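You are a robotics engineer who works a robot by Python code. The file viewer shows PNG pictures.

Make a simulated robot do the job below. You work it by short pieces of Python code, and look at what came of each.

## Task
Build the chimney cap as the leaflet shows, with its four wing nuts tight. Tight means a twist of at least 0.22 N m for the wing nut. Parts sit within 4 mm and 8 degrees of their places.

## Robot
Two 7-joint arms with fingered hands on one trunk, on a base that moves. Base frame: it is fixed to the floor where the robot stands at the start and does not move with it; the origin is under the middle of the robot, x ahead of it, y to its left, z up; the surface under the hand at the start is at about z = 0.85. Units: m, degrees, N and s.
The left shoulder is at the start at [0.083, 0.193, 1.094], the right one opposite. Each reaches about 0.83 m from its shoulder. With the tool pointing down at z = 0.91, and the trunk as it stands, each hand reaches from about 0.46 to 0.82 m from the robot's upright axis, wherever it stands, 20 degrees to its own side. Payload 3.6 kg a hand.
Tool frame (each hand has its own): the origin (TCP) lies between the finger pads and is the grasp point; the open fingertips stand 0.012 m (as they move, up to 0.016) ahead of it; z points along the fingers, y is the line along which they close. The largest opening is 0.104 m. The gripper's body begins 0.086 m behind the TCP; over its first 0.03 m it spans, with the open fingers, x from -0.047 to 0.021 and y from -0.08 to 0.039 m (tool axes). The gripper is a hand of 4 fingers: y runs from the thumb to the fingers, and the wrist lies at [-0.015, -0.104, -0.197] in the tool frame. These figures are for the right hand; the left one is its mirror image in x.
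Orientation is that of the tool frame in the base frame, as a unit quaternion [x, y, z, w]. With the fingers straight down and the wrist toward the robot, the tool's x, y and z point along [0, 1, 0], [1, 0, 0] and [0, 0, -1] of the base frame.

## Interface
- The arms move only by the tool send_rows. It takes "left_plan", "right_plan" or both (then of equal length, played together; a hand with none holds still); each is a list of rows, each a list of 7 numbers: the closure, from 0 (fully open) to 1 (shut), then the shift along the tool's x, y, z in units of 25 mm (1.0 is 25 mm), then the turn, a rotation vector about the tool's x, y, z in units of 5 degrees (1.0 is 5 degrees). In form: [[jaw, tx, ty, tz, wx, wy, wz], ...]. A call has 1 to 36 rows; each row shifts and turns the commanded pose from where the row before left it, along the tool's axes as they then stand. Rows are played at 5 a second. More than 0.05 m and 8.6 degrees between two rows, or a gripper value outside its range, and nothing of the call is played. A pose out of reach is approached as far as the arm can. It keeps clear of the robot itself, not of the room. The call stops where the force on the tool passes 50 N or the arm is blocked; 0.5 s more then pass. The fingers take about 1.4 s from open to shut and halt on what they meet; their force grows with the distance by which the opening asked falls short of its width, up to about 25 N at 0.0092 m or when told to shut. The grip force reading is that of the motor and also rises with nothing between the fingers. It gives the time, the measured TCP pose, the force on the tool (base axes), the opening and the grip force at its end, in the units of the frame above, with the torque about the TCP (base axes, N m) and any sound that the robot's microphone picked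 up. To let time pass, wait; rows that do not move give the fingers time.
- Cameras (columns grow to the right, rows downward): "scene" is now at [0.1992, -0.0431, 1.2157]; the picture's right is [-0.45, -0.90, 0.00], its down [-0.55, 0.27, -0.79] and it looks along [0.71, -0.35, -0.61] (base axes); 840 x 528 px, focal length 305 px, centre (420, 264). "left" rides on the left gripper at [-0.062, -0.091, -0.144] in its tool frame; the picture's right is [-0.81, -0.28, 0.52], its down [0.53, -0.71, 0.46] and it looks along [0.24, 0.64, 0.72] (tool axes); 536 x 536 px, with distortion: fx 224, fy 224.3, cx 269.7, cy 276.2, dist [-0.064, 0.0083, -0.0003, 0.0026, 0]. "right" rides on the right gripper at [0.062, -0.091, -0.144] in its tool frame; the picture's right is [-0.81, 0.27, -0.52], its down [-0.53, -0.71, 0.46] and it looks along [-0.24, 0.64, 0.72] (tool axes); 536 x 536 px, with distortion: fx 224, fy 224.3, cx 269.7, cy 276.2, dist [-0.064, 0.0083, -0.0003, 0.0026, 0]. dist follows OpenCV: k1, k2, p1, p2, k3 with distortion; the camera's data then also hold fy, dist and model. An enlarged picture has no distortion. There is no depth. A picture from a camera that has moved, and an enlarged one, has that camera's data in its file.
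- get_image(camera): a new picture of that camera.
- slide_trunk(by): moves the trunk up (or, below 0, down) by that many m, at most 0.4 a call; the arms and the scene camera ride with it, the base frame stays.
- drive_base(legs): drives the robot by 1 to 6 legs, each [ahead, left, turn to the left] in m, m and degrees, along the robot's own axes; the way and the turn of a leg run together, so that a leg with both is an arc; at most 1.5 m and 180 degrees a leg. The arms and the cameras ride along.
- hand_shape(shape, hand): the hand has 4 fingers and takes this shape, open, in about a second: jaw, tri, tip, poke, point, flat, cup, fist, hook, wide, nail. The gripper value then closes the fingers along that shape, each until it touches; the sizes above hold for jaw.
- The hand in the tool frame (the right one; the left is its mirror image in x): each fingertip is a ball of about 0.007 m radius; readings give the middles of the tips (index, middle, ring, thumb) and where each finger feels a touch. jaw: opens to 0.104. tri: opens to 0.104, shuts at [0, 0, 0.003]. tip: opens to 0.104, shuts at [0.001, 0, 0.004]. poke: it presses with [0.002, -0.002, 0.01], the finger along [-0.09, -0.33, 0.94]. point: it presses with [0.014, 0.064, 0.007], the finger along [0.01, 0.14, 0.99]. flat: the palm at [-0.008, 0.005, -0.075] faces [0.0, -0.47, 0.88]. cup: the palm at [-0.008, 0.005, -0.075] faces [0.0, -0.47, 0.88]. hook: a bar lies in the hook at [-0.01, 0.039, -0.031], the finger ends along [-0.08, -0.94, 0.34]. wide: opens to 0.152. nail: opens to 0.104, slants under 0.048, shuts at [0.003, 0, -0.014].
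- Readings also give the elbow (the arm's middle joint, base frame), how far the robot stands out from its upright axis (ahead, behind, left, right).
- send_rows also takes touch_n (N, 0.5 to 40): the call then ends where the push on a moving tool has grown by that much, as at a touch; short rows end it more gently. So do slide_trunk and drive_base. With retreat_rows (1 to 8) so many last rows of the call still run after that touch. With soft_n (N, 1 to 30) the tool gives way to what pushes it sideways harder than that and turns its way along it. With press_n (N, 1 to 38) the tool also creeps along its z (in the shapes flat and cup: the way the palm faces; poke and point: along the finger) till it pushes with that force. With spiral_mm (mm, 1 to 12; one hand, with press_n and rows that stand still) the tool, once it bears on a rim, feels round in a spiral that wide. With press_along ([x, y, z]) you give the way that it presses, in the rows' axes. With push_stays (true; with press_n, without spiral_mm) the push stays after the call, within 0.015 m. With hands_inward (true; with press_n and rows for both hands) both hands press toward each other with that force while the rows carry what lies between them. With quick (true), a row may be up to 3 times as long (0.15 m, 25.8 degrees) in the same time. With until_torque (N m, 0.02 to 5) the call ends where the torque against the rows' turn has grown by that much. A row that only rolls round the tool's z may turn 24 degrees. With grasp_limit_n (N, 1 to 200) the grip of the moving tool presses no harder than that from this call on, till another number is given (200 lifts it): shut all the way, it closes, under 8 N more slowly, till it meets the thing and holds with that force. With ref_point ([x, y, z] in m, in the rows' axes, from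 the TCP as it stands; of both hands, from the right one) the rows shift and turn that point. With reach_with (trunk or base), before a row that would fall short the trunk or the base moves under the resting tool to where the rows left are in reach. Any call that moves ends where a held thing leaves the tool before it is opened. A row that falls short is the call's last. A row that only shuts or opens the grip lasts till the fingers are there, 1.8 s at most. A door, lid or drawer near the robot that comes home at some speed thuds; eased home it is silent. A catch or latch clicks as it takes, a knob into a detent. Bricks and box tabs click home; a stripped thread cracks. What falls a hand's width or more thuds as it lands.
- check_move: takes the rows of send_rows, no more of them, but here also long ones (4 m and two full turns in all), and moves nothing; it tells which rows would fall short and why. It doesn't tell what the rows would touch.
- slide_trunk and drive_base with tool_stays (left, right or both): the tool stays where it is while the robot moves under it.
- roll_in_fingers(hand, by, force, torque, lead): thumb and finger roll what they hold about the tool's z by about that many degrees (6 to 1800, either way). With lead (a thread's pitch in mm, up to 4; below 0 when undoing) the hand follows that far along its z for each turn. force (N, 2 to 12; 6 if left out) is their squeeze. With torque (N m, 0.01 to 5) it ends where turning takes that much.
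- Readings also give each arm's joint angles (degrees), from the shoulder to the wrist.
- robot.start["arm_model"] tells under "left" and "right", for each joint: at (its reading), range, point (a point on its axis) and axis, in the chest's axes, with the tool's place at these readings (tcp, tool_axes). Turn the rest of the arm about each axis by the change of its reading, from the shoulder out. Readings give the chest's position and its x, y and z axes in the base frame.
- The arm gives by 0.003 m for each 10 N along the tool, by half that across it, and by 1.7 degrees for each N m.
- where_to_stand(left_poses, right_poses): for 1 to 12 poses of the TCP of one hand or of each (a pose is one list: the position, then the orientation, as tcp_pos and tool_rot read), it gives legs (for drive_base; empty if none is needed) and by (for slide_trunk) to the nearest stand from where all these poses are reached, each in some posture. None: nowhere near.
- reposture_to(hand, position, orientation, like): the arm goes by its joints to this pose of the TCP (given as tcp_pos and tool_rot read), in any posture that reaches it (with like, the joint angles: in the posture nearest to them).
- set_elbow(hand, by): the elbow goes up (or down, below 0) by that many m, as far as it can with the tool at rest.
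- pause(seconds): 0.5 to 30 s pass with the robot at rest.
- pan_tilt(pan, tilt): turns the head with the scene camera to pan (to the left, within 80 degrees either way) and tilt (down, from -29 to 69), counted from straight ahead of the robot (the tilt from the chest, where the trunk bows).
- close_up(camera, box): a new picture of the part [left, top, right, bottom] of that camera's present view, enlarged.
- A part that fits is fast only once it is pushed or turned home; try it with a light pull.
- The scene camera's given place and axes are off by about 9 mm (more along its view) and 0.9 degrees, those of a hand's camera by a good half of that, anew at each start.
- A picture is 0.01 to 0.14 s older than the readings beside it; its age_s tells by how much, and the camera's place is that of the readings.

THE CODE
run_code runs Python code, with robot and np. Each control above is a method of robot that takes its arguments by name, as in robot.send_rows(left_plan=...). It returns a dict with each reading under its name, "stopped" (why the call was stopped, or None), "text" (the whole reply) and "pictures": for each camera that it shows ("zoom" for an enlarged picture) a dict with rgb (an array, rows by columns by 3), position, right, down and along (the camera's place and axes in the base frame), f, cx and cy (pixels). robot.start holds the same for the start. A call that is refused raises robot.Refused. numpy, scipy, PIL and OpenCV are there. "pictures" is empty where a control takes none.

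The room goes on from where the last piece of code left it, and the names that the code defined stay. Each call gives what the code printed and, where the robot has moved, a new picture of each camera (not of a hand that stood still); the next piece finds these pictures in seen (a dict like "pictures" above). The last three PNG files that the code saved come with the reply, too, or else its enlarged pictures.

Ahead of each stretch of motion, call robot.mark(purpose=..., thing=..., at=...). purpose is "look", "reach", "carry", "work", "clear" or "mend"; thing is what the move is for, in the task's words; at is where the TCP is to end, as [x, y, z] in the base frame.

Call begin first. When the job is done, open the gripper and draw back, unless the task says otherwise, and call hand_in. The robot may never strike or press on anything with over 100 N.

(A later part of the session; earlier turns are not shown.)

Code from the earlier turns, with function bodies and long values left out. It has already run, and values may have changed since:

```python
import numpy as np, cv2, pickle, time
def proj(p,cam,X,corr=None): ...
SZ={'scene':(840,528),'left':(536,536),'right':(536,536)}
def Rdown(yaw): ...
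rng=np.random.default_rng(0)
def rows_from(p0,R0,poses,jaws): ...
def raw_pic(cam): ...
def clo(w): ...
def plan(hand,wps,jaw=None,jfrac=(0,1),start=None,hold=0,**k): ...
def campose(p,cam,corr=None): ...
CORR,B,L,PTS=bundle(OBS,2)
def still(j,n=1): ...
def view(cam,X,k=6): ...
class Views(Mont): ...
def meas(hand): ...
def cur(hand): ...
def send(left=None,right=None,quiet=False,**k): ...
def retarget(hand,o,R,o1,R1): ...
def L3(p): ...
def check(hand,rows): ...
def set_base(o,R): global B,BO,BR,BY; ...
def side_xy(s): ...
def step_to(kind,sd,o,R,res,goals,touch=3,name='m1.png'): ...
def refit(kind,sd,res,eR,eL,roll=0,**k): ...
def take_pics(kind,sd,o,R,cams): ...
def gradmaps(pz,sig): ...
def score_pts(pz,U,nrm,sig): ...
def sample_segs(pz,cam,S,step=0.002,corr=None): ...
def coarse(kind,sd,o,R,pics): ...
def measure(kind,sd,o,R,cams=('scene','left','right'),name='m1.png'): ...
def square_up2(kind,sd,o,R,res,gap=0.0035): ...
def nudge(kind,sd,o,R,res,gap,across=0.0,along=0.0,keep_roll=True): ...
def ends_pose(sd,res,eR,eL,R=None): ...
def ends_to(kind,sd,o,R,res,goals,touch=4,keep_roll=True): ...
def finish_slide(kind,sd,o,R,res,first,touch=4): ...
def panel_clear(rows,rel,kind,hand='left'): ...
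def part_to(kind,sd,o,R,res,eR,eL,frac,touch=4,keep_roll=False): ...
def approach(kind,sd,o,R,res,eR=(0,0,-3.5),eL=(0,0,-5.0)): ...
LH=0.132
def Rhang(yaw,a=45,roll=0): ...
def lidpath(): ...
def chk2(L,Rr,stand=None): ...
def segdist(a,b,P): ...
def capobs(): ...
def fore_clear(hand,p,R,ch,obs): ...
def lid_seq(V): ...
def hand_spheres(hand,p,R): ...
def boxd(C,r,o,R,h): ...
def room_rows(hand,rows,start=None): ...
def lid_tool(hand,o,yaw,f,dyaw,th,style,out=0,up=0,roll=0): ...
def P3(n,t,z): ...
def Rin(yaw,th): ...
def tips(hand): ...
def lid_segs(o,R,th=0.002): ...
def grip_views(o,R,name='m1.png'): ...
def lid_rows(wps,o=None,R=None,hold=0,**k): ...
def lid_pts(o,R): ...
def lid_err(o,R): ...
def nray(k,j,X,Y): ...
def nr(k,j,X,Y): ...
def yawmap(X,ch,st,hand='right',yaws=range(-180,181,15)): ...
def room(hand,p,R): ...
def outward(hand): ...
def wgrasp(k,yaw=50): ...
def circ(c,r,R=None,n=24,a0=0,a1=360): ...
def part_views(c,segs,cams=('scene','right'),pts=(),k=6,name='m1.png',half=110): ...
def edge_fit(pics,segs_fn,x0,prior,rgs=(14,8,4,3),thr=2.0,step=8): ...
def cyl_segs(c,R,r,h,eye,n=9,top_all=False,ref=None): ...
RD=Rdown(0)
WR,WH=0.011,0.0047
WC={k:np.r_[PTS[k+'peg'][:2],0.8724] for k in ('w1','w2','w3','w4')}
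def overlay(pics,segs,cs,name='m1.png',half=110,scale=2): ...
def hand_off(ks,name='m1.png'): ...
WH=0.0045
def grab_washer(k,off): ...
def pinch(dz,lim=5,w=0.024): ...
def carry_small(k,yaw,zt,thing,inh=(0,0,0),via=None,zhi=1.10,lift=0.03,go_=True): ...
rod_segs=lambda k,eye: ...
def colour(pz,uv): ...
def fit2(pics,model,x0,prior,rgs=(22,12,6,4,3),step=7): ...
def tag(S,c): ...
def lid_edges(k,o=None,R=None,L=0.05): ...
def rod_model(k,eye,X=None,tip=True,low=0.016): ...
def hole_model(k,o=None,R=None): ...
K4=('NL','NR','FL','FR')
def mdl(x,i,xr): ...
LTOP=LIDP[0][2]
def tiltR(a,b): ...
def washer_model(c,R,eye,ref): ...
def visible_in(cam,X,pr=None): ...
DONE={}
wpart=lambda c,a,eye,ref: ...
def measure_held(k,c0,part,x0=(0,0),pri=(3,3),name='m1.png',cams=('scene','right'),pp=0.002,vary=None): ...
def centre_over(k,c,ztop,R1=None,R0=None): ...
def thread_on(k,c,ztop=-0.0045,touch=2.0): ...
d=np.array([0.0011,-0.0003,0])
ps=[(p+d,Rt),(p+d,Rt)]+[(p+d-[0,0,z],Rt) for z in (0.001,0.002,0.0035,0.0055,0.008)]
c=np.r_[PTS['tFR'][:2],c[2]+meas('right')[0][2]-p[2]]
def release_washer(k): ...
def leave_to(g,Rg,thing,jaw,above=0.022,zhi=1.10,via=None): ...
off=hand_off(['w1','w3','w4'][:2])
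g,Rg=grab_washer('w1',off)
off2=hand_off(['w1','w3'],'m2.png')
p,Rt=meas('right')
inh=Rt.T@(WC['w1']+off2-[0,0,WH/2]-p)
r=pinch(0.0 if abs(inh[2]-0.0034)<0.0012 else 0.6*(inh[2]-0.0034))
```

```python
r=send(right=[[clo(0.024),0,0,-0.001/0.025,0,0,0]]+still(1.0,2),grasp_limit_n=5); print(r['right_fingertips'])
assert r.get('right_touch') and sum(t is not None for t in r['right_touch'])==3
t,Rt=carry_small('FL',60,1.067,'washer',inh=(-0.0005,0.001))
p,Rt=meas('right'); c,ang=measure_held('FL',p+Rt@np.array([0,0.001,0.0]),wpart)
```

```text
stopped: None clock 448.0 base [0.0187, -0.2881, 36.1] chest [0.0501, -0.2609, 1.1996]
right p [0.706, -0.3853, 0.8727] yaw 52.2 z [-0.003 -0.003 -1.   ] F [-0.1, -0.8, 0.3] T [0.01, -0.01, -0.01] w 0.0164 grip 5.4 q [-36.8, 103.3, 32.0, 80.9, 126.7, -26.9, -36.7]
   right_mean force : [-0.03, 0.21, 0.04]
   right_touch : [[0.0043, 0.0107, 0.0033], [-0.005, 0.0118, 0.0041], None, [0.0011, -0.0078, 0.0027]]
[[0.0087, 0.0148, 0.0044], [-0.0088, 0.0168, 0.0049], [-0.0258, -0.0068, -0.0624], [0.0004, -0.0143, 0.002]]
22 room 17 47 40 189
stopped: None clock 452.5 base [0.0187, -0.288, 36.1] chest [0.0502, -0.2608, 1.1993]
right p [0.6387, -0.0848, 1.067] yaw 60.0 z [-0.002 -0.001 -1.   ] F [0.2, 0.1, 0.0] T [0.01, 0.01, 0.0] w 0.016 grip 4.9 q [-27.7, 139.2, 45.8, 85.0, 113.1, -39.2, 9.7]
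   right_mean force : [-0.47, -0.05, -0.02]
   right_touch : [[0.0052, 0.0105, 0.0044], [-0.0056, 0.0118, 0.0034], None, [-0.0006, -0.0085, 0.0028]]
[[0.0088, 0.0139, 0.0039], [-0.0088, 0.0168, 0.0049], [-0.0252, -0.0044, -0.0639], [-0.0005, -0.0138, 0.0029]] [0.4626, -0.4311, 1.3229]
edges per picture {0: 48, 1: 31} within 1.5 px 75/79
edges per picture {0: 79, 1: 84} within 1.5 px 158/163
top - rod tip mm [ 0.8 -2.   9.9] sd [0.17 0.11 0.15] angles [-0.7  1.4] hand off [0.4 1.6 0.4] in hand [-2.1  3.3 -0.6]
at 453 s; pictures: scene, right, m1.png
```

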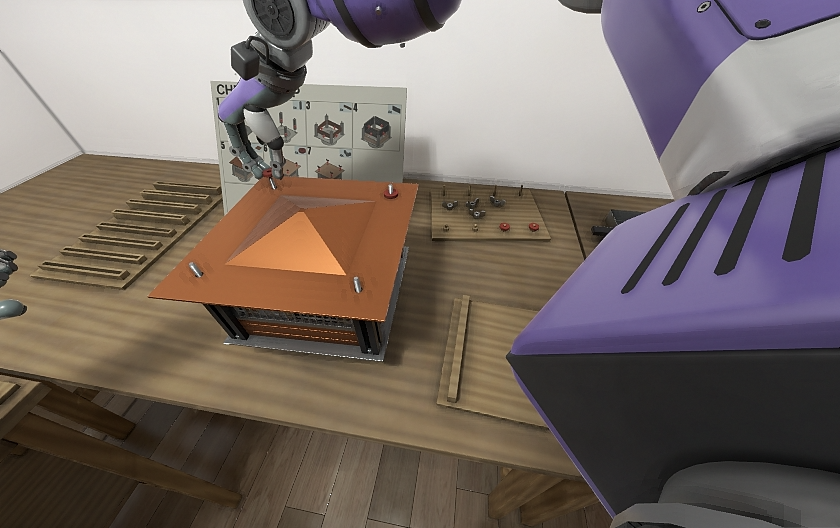

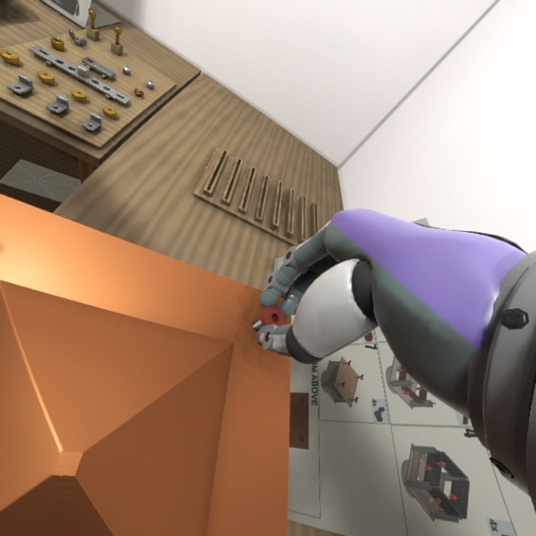

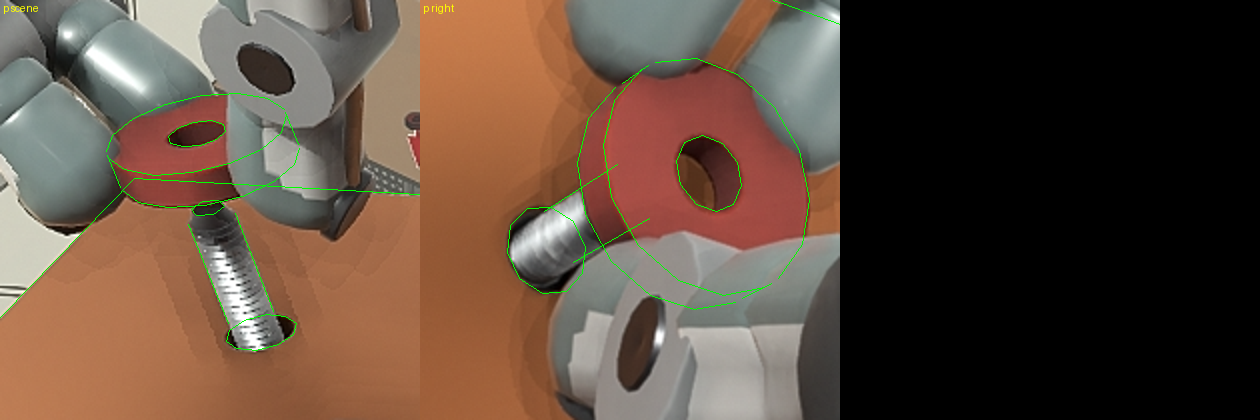

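```python
def centre_over(k,c,ztop,R1=None,R0=None,gain=0.85):
    goal=PTS['t'+k]+[0,0,ztop]; goal[:2]=c[:2]+gain*(goal[:2]-c[:2]); R0=np.eye(3) if R0 is None else R0; R1=R0 if R1 is None else R1
    T=retarget('right',c,R0,goal,R1); mid=(T[0]+[0,0,max(c[2]-goal[2],0)*0.45],T[1])
    r=send(right=plan('right',[mid,T],v=0.0025,w=1.5,acc=0.004,blend=0.001,hold=2),touch_n=2.5); return goal
c,ang=measure_held('FL',centre_over('FL',c,WH+0.0015),wpart)
```

```text
stopped: None clock 453.7 base [0.0187, -0.2881, 36.1] chest [0.0502, -0.2608, 1.1993]
right p [0.637, -0.0823, 1.0618] yaw 59.9 z [-0.002 -0.001 -1.   ] F [0.5, -0.5, 0.7] T [0.01, 0.02, 0.0] w 0.0148 grip 4.7 q [-28.0, 139.7, 45.5, 85.3, 112.6, -38.4, 10.6]
   right_mean force : [-0.06, 0.33, -0.32]
   right_touch : [[0.0045, 0.0104, 0.0044], [-0.0063, 0.0124, 0.0047], None, [0.0003, -0.008, 0.0026]]
edges per picture {0: 33, 1: 20} within 1.5 px 43/53
edges per picture {0: 63, 1: 65} within 1.5 px 125/128
top - rod tip mm [-1.4  1.1  5. ] sd [0.25 0.14 0.19] angles [0.7 0.6] hand off [ 0.5  1.4 -1.3] in hand [-1.6  3.5  0.8]
at 454 s; pictures: scene, right, m1.png
```

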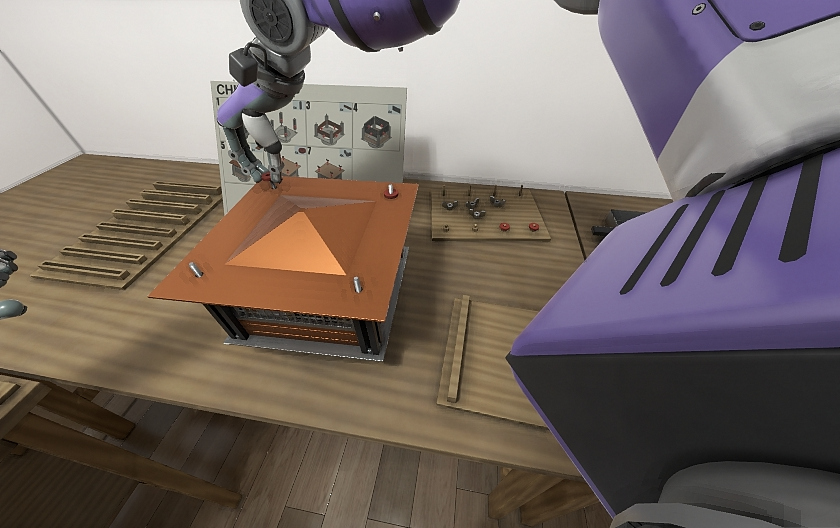

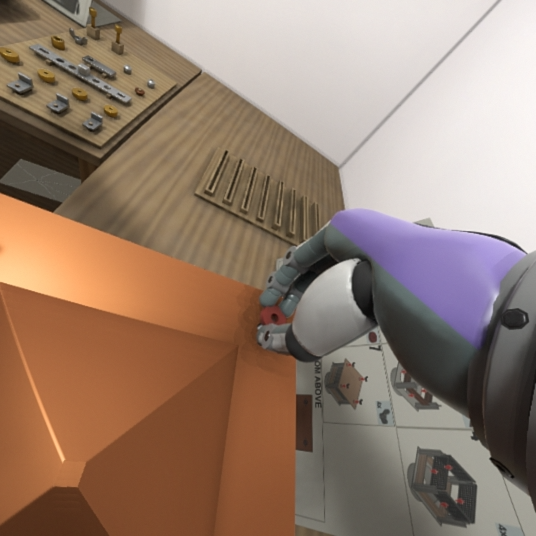

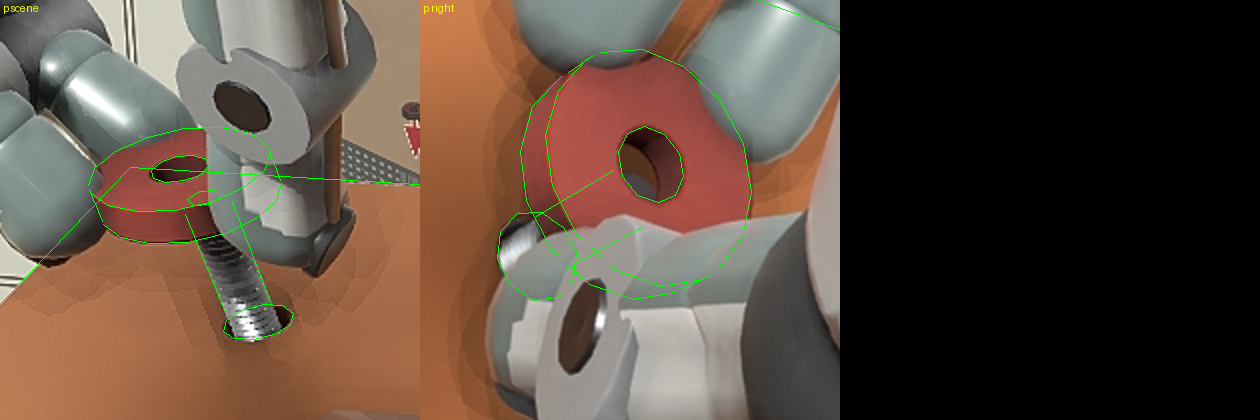

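```python
def thread_on(k,c,ztop=-0.0045,touch=2.2,gain=0.85,h=WH):
    p,Rt=cur('right'); T=PTS['t'+k]; d=np.r_[gain*(T-c)[:2],0]; gap=max(c[2]-T[2]-h,0); tot=c[2]-T[2]-ztop
    zs=[0,0]+[z for z in (gap+0.0003,gap+0.0013,gap+0.0025,gap+0.004,gap+0.006,gap+0.008) if z<tot-0.001]+[tot]
    ps=[(p+d-[0,0,z],Rt) for z in zs]
    r=send(right=rows_from(p,Rt,ps,[1.0]*len(ps)),touch_n=touch); return np.r_[T[:2],c[2]+meas('right')[0][2]-p[2]]
c=thread_on('FL',c)
m=part_views(c,circ(c,WR),pts=[PTS['tFL']])
```

```text
stopped: None clock 455.8 base [0.0187, -0.288, 36.1] chest [0.0502, -0.2608, 1.1993]
right p [0.6386, -0.0823, 1.0531] yaw 59.9 z [-0.002  0.001 -1.   ] F [-0.3, -0.4, -1.4] T [-0.01, 0.04, -0.01] w 0.0143 grip 5.0 q [-28.9, 139.4, 45.1, 85.5, 111.9, -37.2, 10.7]
   right_touch : [[0.0044, 0.01, 0.0046], [-0.0058, 0.0125, 0.004], None, [0.0012, -0.0074, 0.0026]]
at 456 s; pictures: scene, right, m1.png
```

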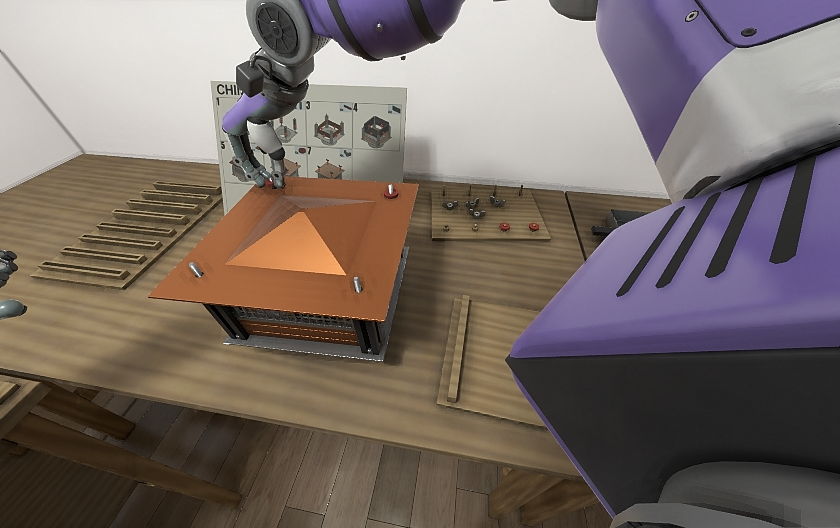

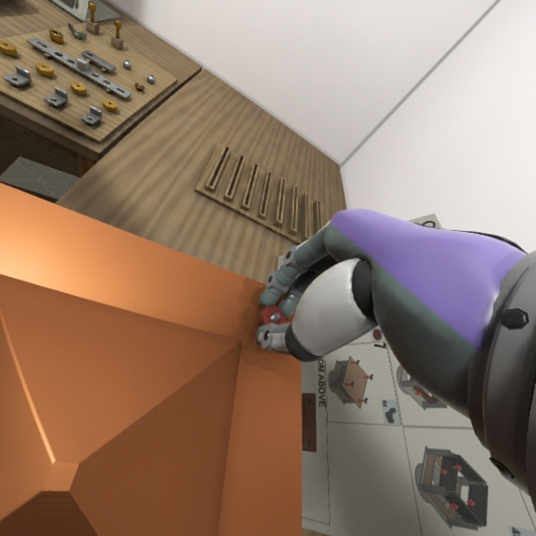

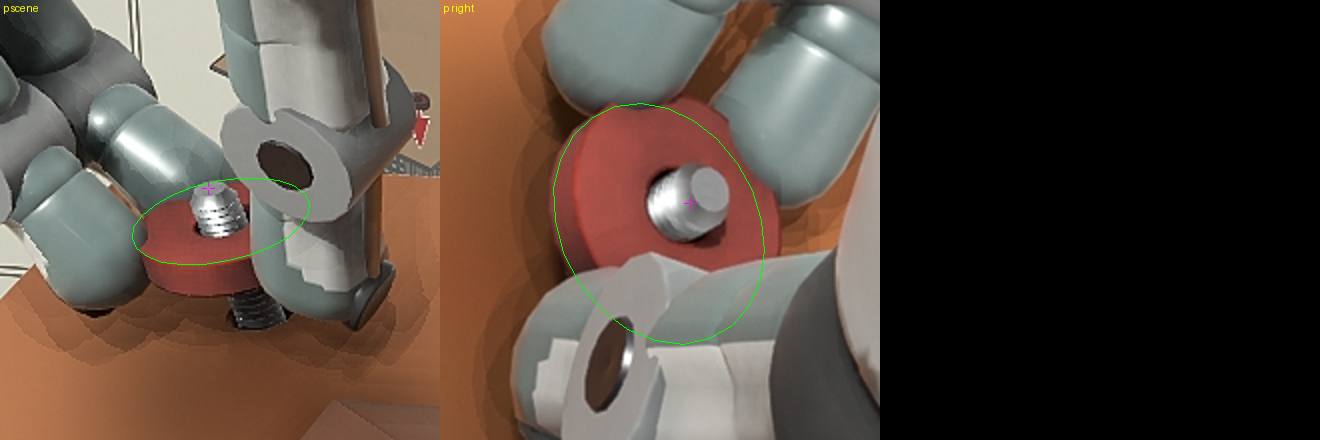

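```python
release_washer('FL')
g,Rg=wgrasp('w3',65); leave_to(g,Rg,'washer',clo(0.032),zhi=1.10)
off=hand_off(['w3','w4'])
```

```text
23 room 45 60 97 93
stopped: None clock 462.2 base [0.0187, -0.2881, 36.1] chest [0.0513, -0.2619, 1.2012]
right p [0.6881, -0.5161, 0.8965] yaw 65.2 z [ 0.  0. -1.] F [0.4, -0.8, -0.9] T [0.0, 0.01, 0.02] w 0.0306 grip 0.1 q [-11.5, 87.9, 20.0, 67.3, 131.6, -54.8, -70.0]
   right_mean force : [0.08, 0.23, -0.07]
edges 124 within 1.5 px 117
offset mm [ 0.3  2.1 -0. ]
at 462 s; pictures: scene, right, m2.png, m1.png
```

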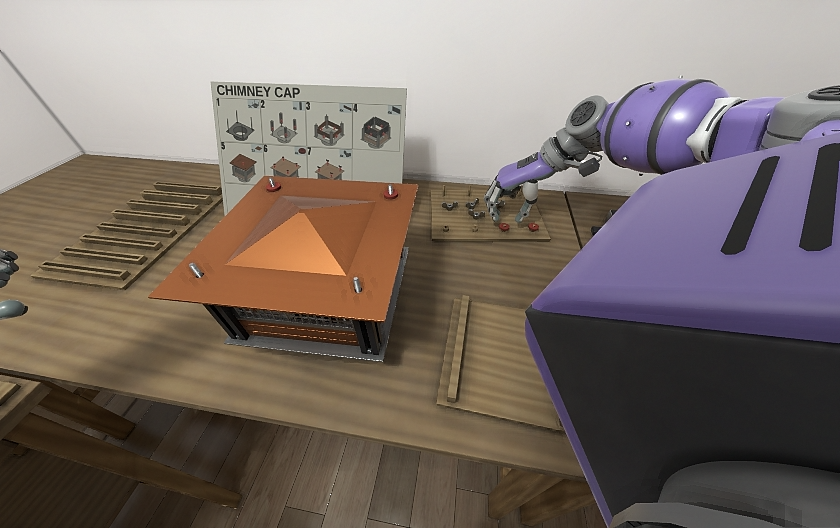

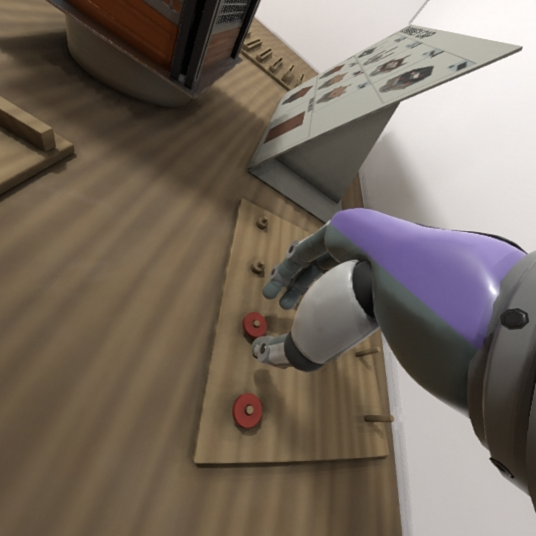

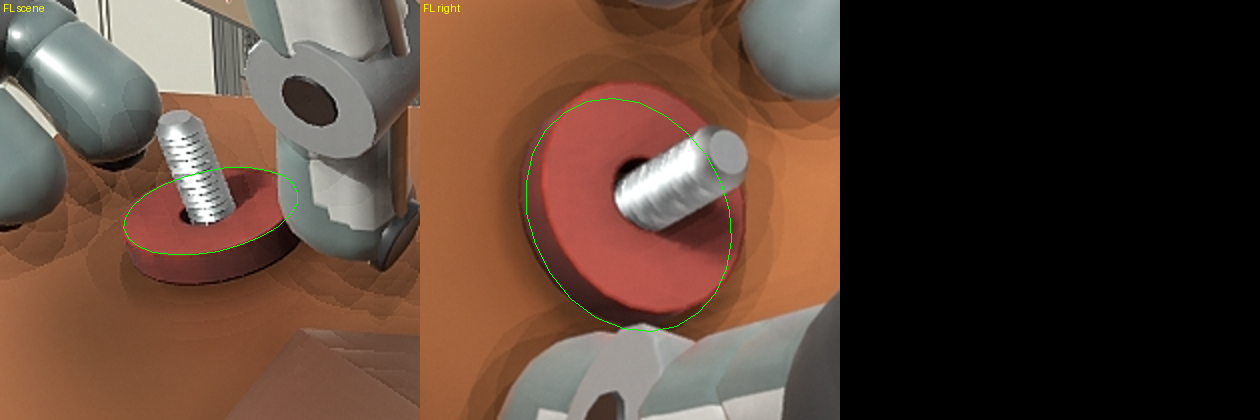

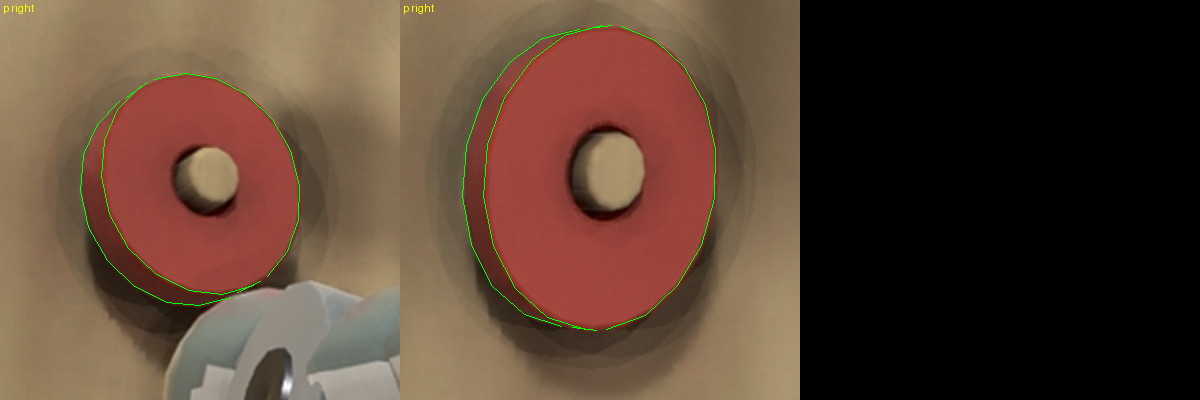

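```python
def take_washer(k,off,ks):
    g,Rg=grab_washer(k,off+[0,0,0.0008])
    off2=hand_off(ks,'m2.png'); p,Rt=meas('right'); inh=Rt.T@(WC[k]+off2-[0,0,WH/2]-p); print('washer middle in hand',np.round(inh*1000,1))
    assert np.abs(inh[:2]).max()<0.003 and abs(inh[2]-0.0034)<0.0035
    r=pinch(0.0 if abs(inh[2]-0.0034)<0.0012 else 0.6*(inh[2]-0.0034))
    assert r.get('right_touch') and sum(t is not None for t in r['right_touch'])==3
take_washer('w3',off,['w3','w4'])
t,Rt=carry_small('NL',105,1.066,'washer',inh=(-0.001,0.002),zhi=1.115)
p,Rt=meas('right'); c,ang=measure_held('NL',p+Rt@np.array([-0.001,0.002,0.0]),wpart)
```

```text
stopped: None clock 463.8 base [0.0187, -0.288, 36.1] chest [0.0511, -0.2613, 1.1991]
right p [0.6863, -0.5144, 0.8731] yaw 65.2 z [ 0.  0. -1.] F [0.2, 0.8, 0.0] T [0.0, -0.02, -0.03] w 0.0306 grip 0.1 q [-16.3, 92.4, 14.2, 66.4, 144.4, -48.9, -77.4]
aim [ 0.6876 -0.5139  0.8743]
edges 134 within 1.5 px 132
offset mm [-0.9  2.1  0.3]
washer middle in hand [0.2 1.3 2.7]
stopped: None clock 465.5 base [0.0187, -0.288, 36.1] chest [0.0511, -0.2613, 1.1991]
right p [0.6864, -0.5143, 0.8732] yaw 65.2 z [ 0.  0. -1.] F [0.0, 0.2, -0.4] T [0.02, 0.01, 0.04] w 0.0154 grip 3.1 q [-16.3, 92.4, 14.2, 66.5, 144.4, -48.9, -77.4]
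   right_mean force : [-0.04, 0.25, 0.04]
   right_touch : [[0.0046, 0.009, 0.0044], [-0.0038, 0.009, 0.0036], None, [-0.0013, -0.0104, 0.0039]]
[[0.0093, 0.0134, 0.0035], [-0.0093, 0.0131, 0.0041], [-0.0251, -0.007, -0.0567], [-0.0008, -0.0178, 0.0026]]
29 room 16 43 139 90
stopped: None clock 471.5 base [0.0187, -0.288, 36.1] chest [0.052, -0.261, 1.2004]
right p [0.4566, -0.0337, 1.0649] yaw 105.2 z [ 0.004  0.003 -1.   ] F [0.5, 0.5, 0.1] T [-0.04, -0.05, 0.0] w 0.0145 grip 3.3 q [-31.9, 141.2, 59.3, 101.2, 126.8, -41.8, -23.4]
   right_mean force : [0.0, -0.02, 0.06]
   right_touch : [[0.0063, 0.009, 0.0039], [-0.0047, 0.009, 0.004], None, [0.0, -0.0117, 0.003]]
[[0.0093, 0.0134, 0.0035], [-0.0089, 0.0124, 0.0035], [-0.0253, -0.0063, -0.062], [-0.0001, -0.0167, 0.0026]] [0.465, -0.414, 1.3168]
edges per picture {0: 75, 1: 37} within 1.5 px 108/112
edges per picture {0: 137, 1: 95} within 1.5 px 225/232
top - rod tip mm [-2.3 -3.5  8.3] sd [0.1  0.11 0.11] angles [ 1.  -2.4] hand off [0.9 1.8 1.5] in hand [-0.1  0.9 -2.2]
at 472 s; pictures: scene, right, m2.png, m1.png
```

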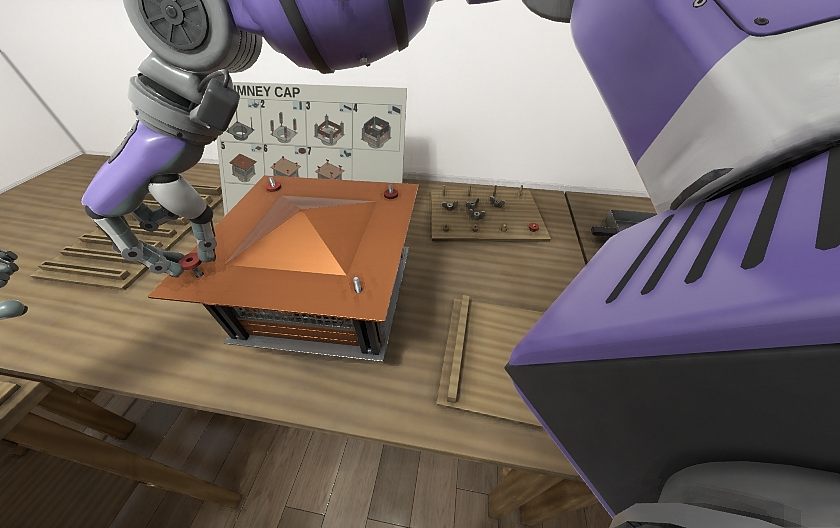

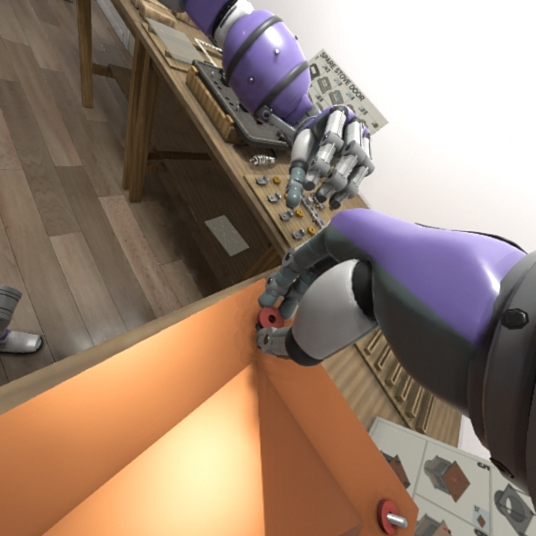

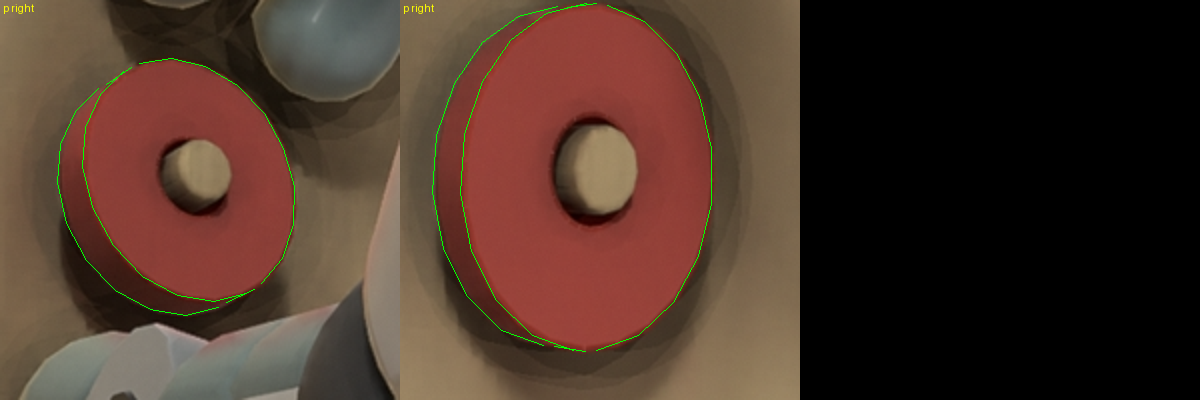

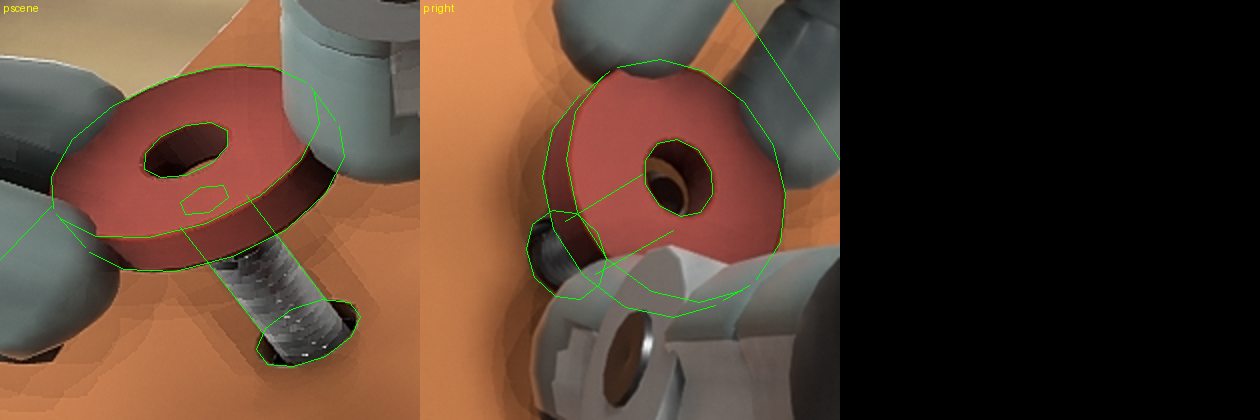

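```python
c,ang=measure_held('NL',centre_over('NL',c,WH+0.002),wpart,cams=('scene','right','left'))
```

```text
stopped: None clock 472.7 base [0.0187, -0.2881, 36.1] chest [0.0521, -0.261, 1.2003]
right p [0.4598, -0.0292, 1.0639] yaw 105.2 z [ 0.004  0.003 -1.   ] F [0.1, -0.6, 0.0] T [-0.01, -0.01, -0.04] w 0.0143 grip 2.8 q [-32.6, 141.6, 59.5, 100.0, 127.0, -41.9, -24.1]
   right_mean force : [0.02, -0.29, -0.55]
   right_touch : [[0.0062, 0.0091, 0.0048], [-0.0038, 0.009, 0.0046], None, [0.0003, -0.0112, 0.0036]]
edges per picture {0: 79, 1: 37, 2: 60, 3: 11, 4: 3} within 1.5 px 153/190
edges per picture {0: 144, 1: 92, 2: 65, 3: 9, 4: 3} within 1.5 px 288/313
top - rod tip mm [5.7 3.7 1.7] sd [0.12 0.13 0.11] angles [-0.2 -2.5] hand off [-4.1 -3.5  5.4] in hand [ 0.9 -1.7 -0.6]
at 473 s; pictures: scene, right, m1.png
```

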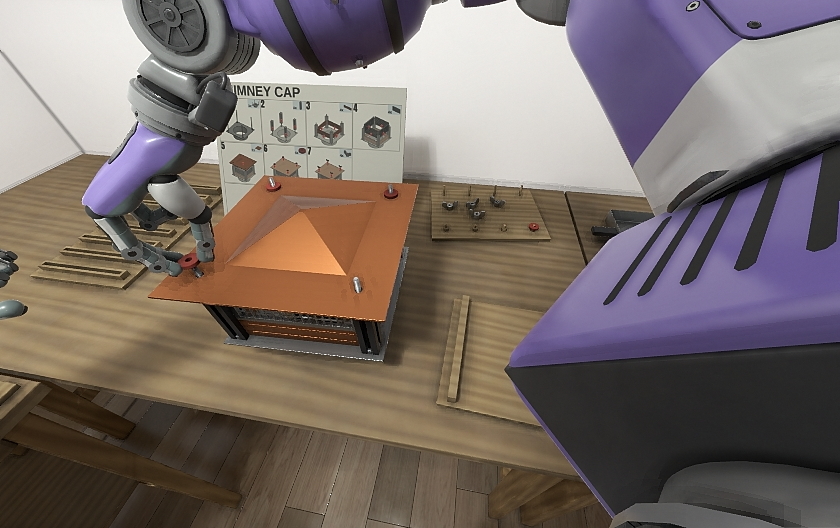

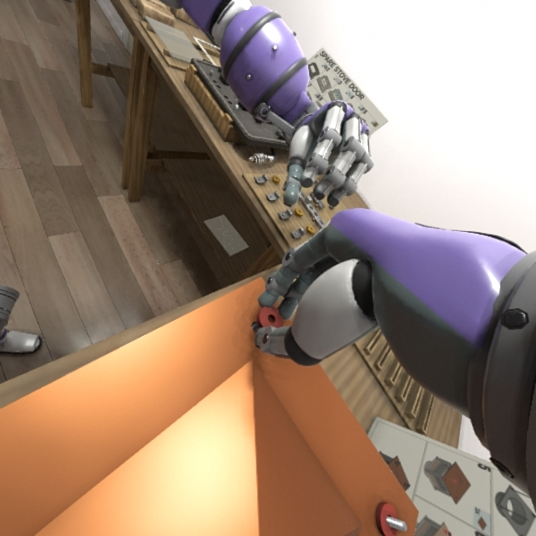

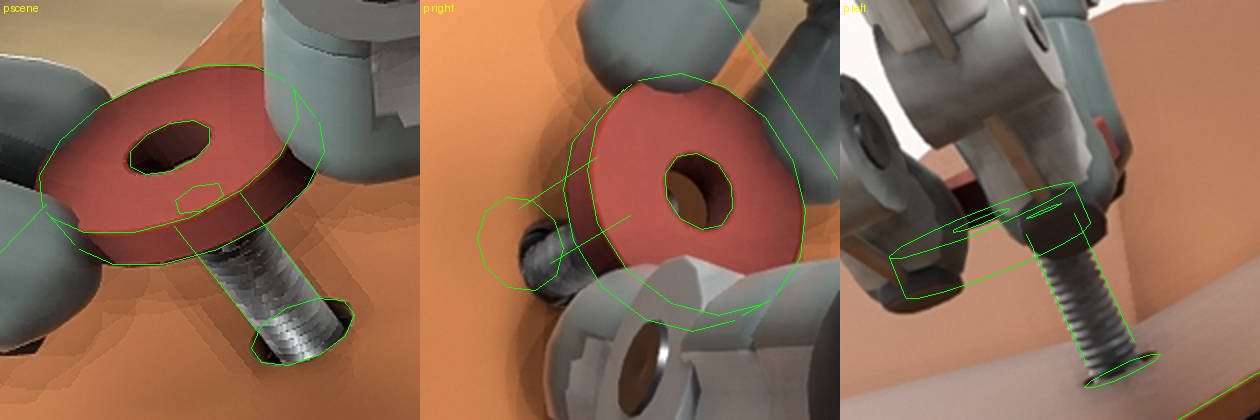

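```python
def visible_in(cam,X,pr=None):
    pr=pr or raw_pic(cam); uv=proj(pr,cam,X); W,H=SZ[cam]; o_,R_=campose(pr,cam)
    if (X-o_)@R_[:,2]<0.03 or not(14<uv[0]<W-14 and 14<uv[1]<H-14): return False
    if cam=='right' and uv[0]>255 and 200<uv[1]<385+0.75*(uv[0]-400)*(uv[0]>400): return False
    if cam=='left' and uv[0]<290 and 200<uv[1]<380+0.6*(170-uv[0])*(uv[0]<170): return False
    return True
NUTON=set()
def site_model(q,eye,tip=True):
    S=tag(lid_edges(q),'lid')
    if q not in NUTON: S+=rod_model(q,eye,tip=tip,low=DONE.get(q,0.016))
    if q not in DONE: S+=hole_model(q)
    else: S+=tag(cyl_segs(WSEAT.get(q,np.r_[PTS['t'+q][:2],LTOP+WH]),RD,WR,WH,eye,n=6),'wx') if q in WSEAT else []
    return S
WSEAT={}
def search(pics,segs,sd,n=4000):
    pre=[sample_segs(pz,cam,S,0.0015) for (cam,pz),S in zip(pics,segs)]; pop=rng.normal(size=(n,3))*sd
    for sig,spread in ((4,0.2),(2,0.08),(2,0)):
        sc=-1.0*((pop/sd)**2).sum(1)
        for (cam,pz),(X,N) in zip(pics,pre): sc=sc+score_pts(pz,proj(pz,cam,(X[None]+pop[:,None]).reshape(-1,3)).reshape(len(pop),-1,2),N,sig)
        top=pop[np.argsort(-sc)[:30]]; best_=sc.max(); pop=np.r_[top,np.repeat(top,30,0)+rng.normal(size=(900,3))*sd*spread]
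    return top[0],best_
def measure_held(k,c0,part,x0=(0,0),pri=(3,3),name='m1.png',cams=('scene','right'),pp=0.002,vary=None,half=105):
    T=PTS['t'+k]; cm=(c0+T)/2-[0,0,0.005]; pics=[]; what=[]
    for cam in cams: pics.append((cam,view(cam,cm,6 if cam!='right' else 4.5))); what.append(k)
    for cam in cams[1:]:
        pr=raw_pic(cam)
        for q in K4:
            if q!=k and cam=='right' and visible_in(cam,PTS['t'+q]-[0,0,0.006],pr): pics.append((cam,view(cam,PTS['t'+q]-[0,0,0.01],4.5))); what.append(q)
    x0=np.array(x0,float); nx=3+len(x0); eyes=[campose(pz,cam)[0] for cam,pz in pics]; n=len(cams)
    site=[site_model(q,eyes[i],tip=q!=k) for i,q in enumerate(what)]; sh=[np.zeros(3)]
    for cam in cams[1:]:
        I=[i for i in range(len(pics)) if pics[i][0]==cam]; sh.append(search([pics[i] for i in I],[[s[:2] for s in site[i]] for i in I],0.0012)[0])
    c0=c0-sh[1]*0.5; best_=(-1e9,)
    for a0 in (vary or [x0]):
        d,sc=search(pics[:n],[[(a+sh[i],b+sh[i]) for a,b,_ in part(c0,a0,eyes[i],(c0,a0))] for i in range(n)],pp)
        if sc>best_[0]: best_=(sc,d,np.array(a0,float))
    c0=c0+best_[1]
    def mdl(x,i,xr):
        j=nx+3*cams.index(pics[i][0]); S=site[i]+(part(c0+x[:3],x[3:nx],eyes[i],(c0+xr[:3],xr[3:nx])) if i<n else [])
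        return [(a+x[j:j+3],b+x[j:j+3],c) for a,b,c in S]
    X0=np.r_[0,0,0,best_[2],np.ravel(sh)]; PR=np.r_[[pp]*3,pri,[0.0002]*3,[0.001]*(3*n-3)]
    x,sd=fit2(pics,mdl,X0,PR,rgs=(7,5,4,3))
    overlay(pics[:n],[[s[:2] for s in mdl(x,i,x)] for i in range(n)],[cm]*n,name,half=half)
    c=c0+x[:3]; off=x[nx+3:nx+6]; p,Rt=meas('right')
    print('top - rod tip mm',np.round((c-T)*1000,1),'sd',np.round(sd[:3]*1000,2),'angles',np.round(x[3:nx],1),'views off',np.round(x[nx:]*1000,1),'in hand',np.round(Rt.T@(c+off-p)*1000,1))
    return c,x[3:nx]
def seat_washer(k):
    c0=np.r_[PTS['t'+k][:2],LTOP+WH]; pz=view('scene',c0); eye=campose(pz,'scene')[0]
    x,sd=fit2([('scene',pz)],lambda x,i,xr:tag(cyl_segs(c0+x,RD,WR,WH,eye,n=7,top_all=True,ref=(c0,RD)),'wx'),np.zeros(3),[0.0005,0.0005,0.0003],rgs=(8,6,6)); WSEAT[k]=c0+x; print(k,'washer off its place by',np.round(x*1000,1))
for k in ('FR','FL'): seat_washer(k)
p,Rt=meas('right'); c,ang=measure_held('NL',p+Rt@np.array([0,0.001,-0.001]),wpart,cams=('scene','right','left'))
```

```text
edges per picture {0: 42} within 1.5 px 42/42
FR washer off its place by [-0.  0.  0.]
edges per picture {0: 43} within 1.5 px 43/43
FL washer off its place by [-0.   0.5  0.1]
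edges per picture {0: 138, 1: 99, 2: 63} within 1.5 px 287/300
top - rod tip mm [ 0.7 -0.1  6. ] sd [0.1 0.1 0.1] angles [-0.1 -1.1] views off [-0.  -0.1 -0.   1.1  0.8  0.3  0.5 -0.4 -1.1] in hand [ 0.5 -1.2  0.2]
at 473 s; pictures: m1.png
```

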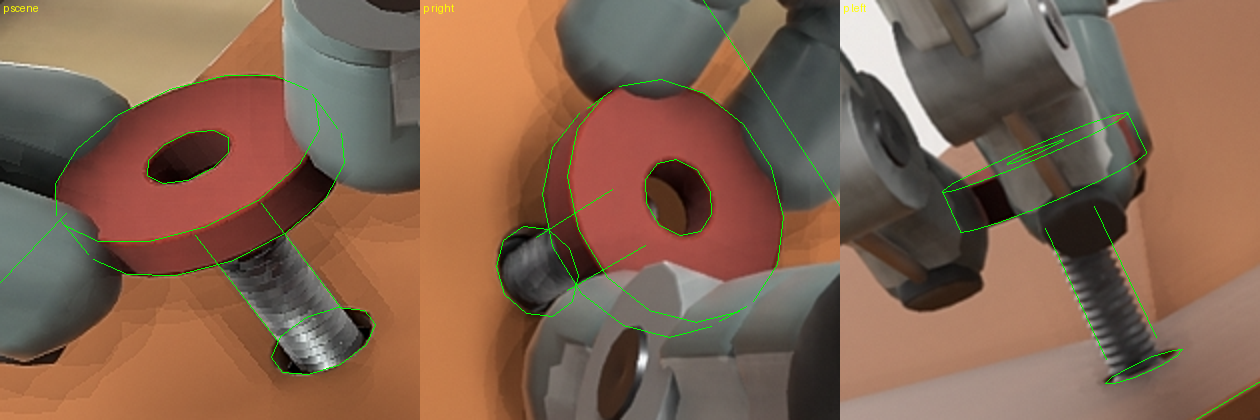

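```python
c=thread_on('NL',c,gain=0.6,ztop=-0.0035)
m=part_views(c,circ(c,WR),pts=[PTS['tNL']])
```

```text
stopped: None clock 474.6 base [0.0187, -0.288, 36.1] chest [0.052, -0.261, 1.2003]
right p [0.4592, -0.0304, 1.0538] yaw 105.2 z [ 0.004  0.003 -1.   ] F [-0.1, 1.6, 1.3] T [-0.01, 0.01, -0.04] w 0.014 grip 3.3 q [-33.4, 141.6, 59.0, 100.5, 126.2, -40.7, -24.0]
   right_touch : [[0.0058, 0.009, 0.004], [-0.0045, 0.009, 0.0044], None, [0.0007, -0.0107, 0.0026]]
at 475 s; pictures: scene, right, m1.png
```

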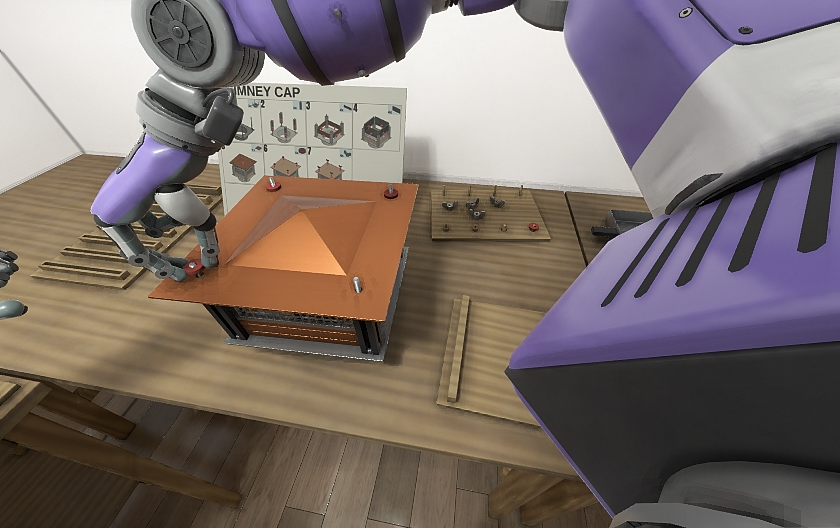

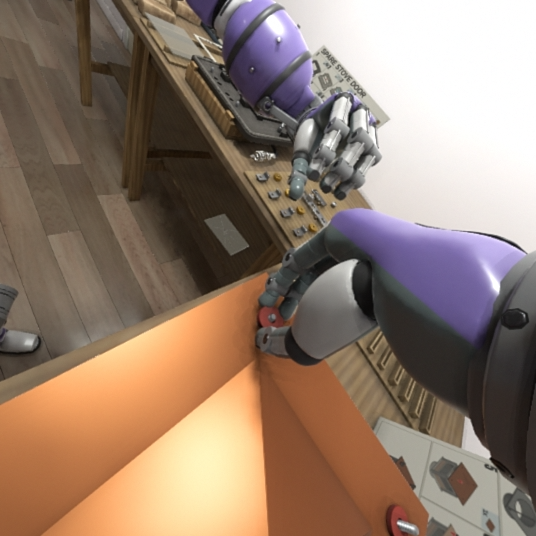

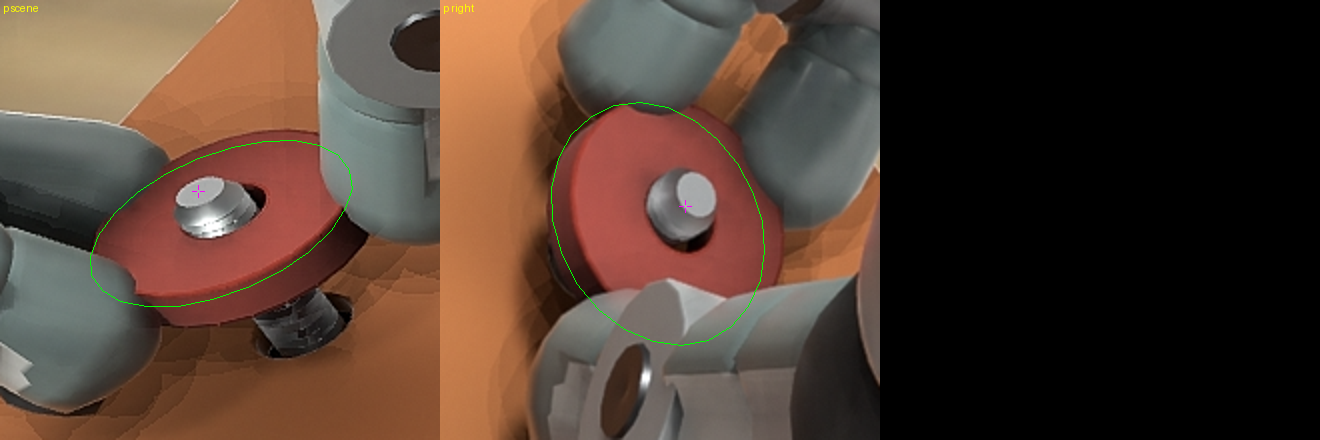

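```python
release_washer('NL')
g,Rg=wgrasp('w4',60); leave_to(g,Rg,'washer',clo(0.032),zhi=1.115)
seat_washer('NL'); off=hand_off(['w4'])
```

```text
27 room 18 47 168 59
stopped: None clock 481.7 base [0.0187, -0.288, 36.1] chest [0.052, -0.261, 1.2003]
right p [0.6747, -0.5842, 0.894] yaw 59.9 z [ 0.002 -0.001 -1.   ] F [0.4, 0.2, -0.6] T [-0.01, 0.01, -0.02] w 0.0292 grip 0.0 q [-3.7, 73.4, 34.2, 63.6, 109.1, -68.6, -65.8]
   right_mean force : [0.53, -0.1, 0.15]
edges per picture {0: 58} within 1.5 px 57/58
NL washer off its place by [0.  0.6 0.1]
edges 58 within 1.5 px 58
offset mm [-0.7  1.   0.1]
at 482 s; pictures: scene, right, m2.png, m1.png
```

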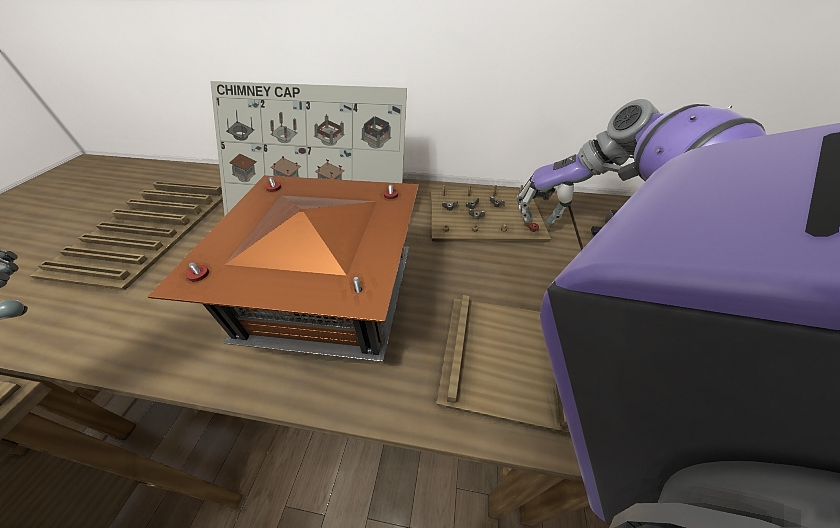

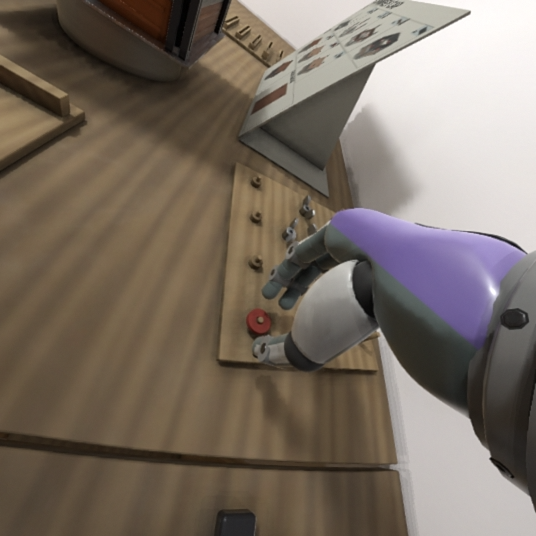

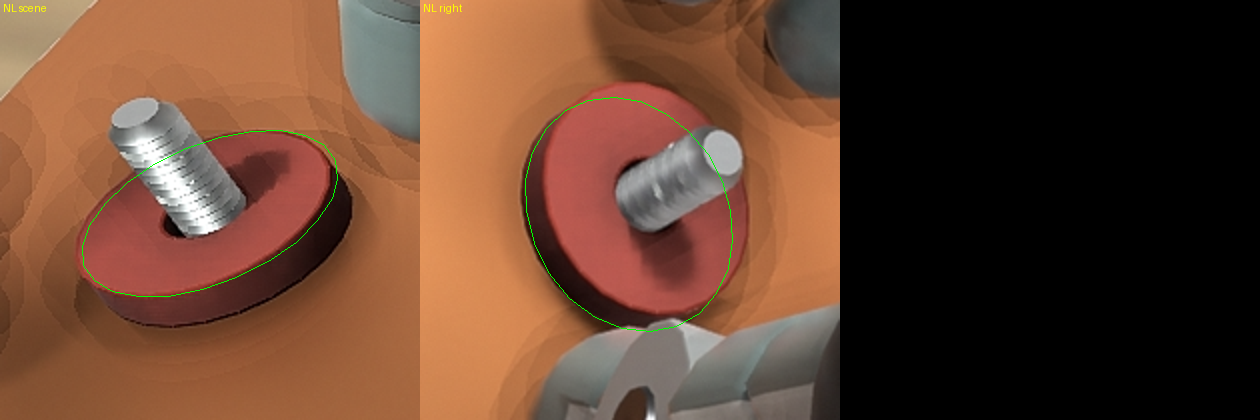

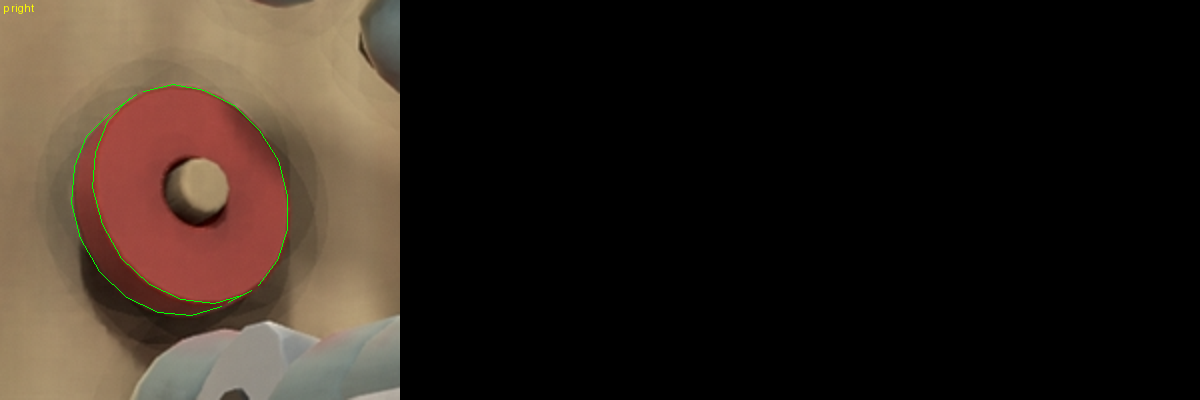

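```python
take_washer('w4',off,['w4'])
for yw in (110,125,140,155):
    try: print(yw,end=' '); rows=carry_small('NR',yw,1.066,'washer',inh=(0,0.0),zhi=1.10,go_=False)
    except AssertionError: print('  no')
```

```text
stopped: None clock 483.3 base [0.0187, -0.288, 36.1] chest [0.0521, -0.2609, 1.2003]
right p [0.6769, -0.5765, 0.8746] yaw 60.0 z [ 0.002 -0.001 -1.   ] F [0.0, -0.1, -0.3] T [-0.01, 0.01, -0.02] w 0.0292 grip 0.1 q [0.1, 73.3, 27.5, 62.5, 110.4, -65.8, -67.2]
aim [ 0.6759 -0.5793  0.8744]
edges 57 within 1.5 px 52
offset mm [-0.4  2.   1.6]
washer middle in hand [-0.3 -1.1  2.8]
stopped: None clock 485.0 base [0.0187, -0.2881, 36.1] chest [0.0519, -0.261, 1.2003]
right p [0.6767, -0.5769, 0.8749] yaw 59.9 z [ 0.003 -0.003 -1.   ] F [-0.6, -1.0, 1.1] T [0.02, 0.0, 0.0] w 0.0146 grip 5.0 q [0.0, 73.3, 27.6, 62.6, 110.3, -65.9, -67.1]
   right_mean force : [-0.04, 0.01, 0.22]
   right_touch : [[0.0051, 0.0088, 0.0036], [-0.0035, 0.0094, 0.0045], None, [0.0003, -0.0107, 0.0047]]
[[0.009, 0.0133, 0.0041], [-0.009, 0.0131, 0.0035], [-0.0249, -0.0076, -0.0585], [-0.0001, -0.0162, 0.0025]]
110 25 room 16 43 191 53
125 25 room 16 43 191 53
140 25 room 16 44 191 53
155 25 room 16 40 190 53
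at 485 s; pictures: scene, right, m2.png
```

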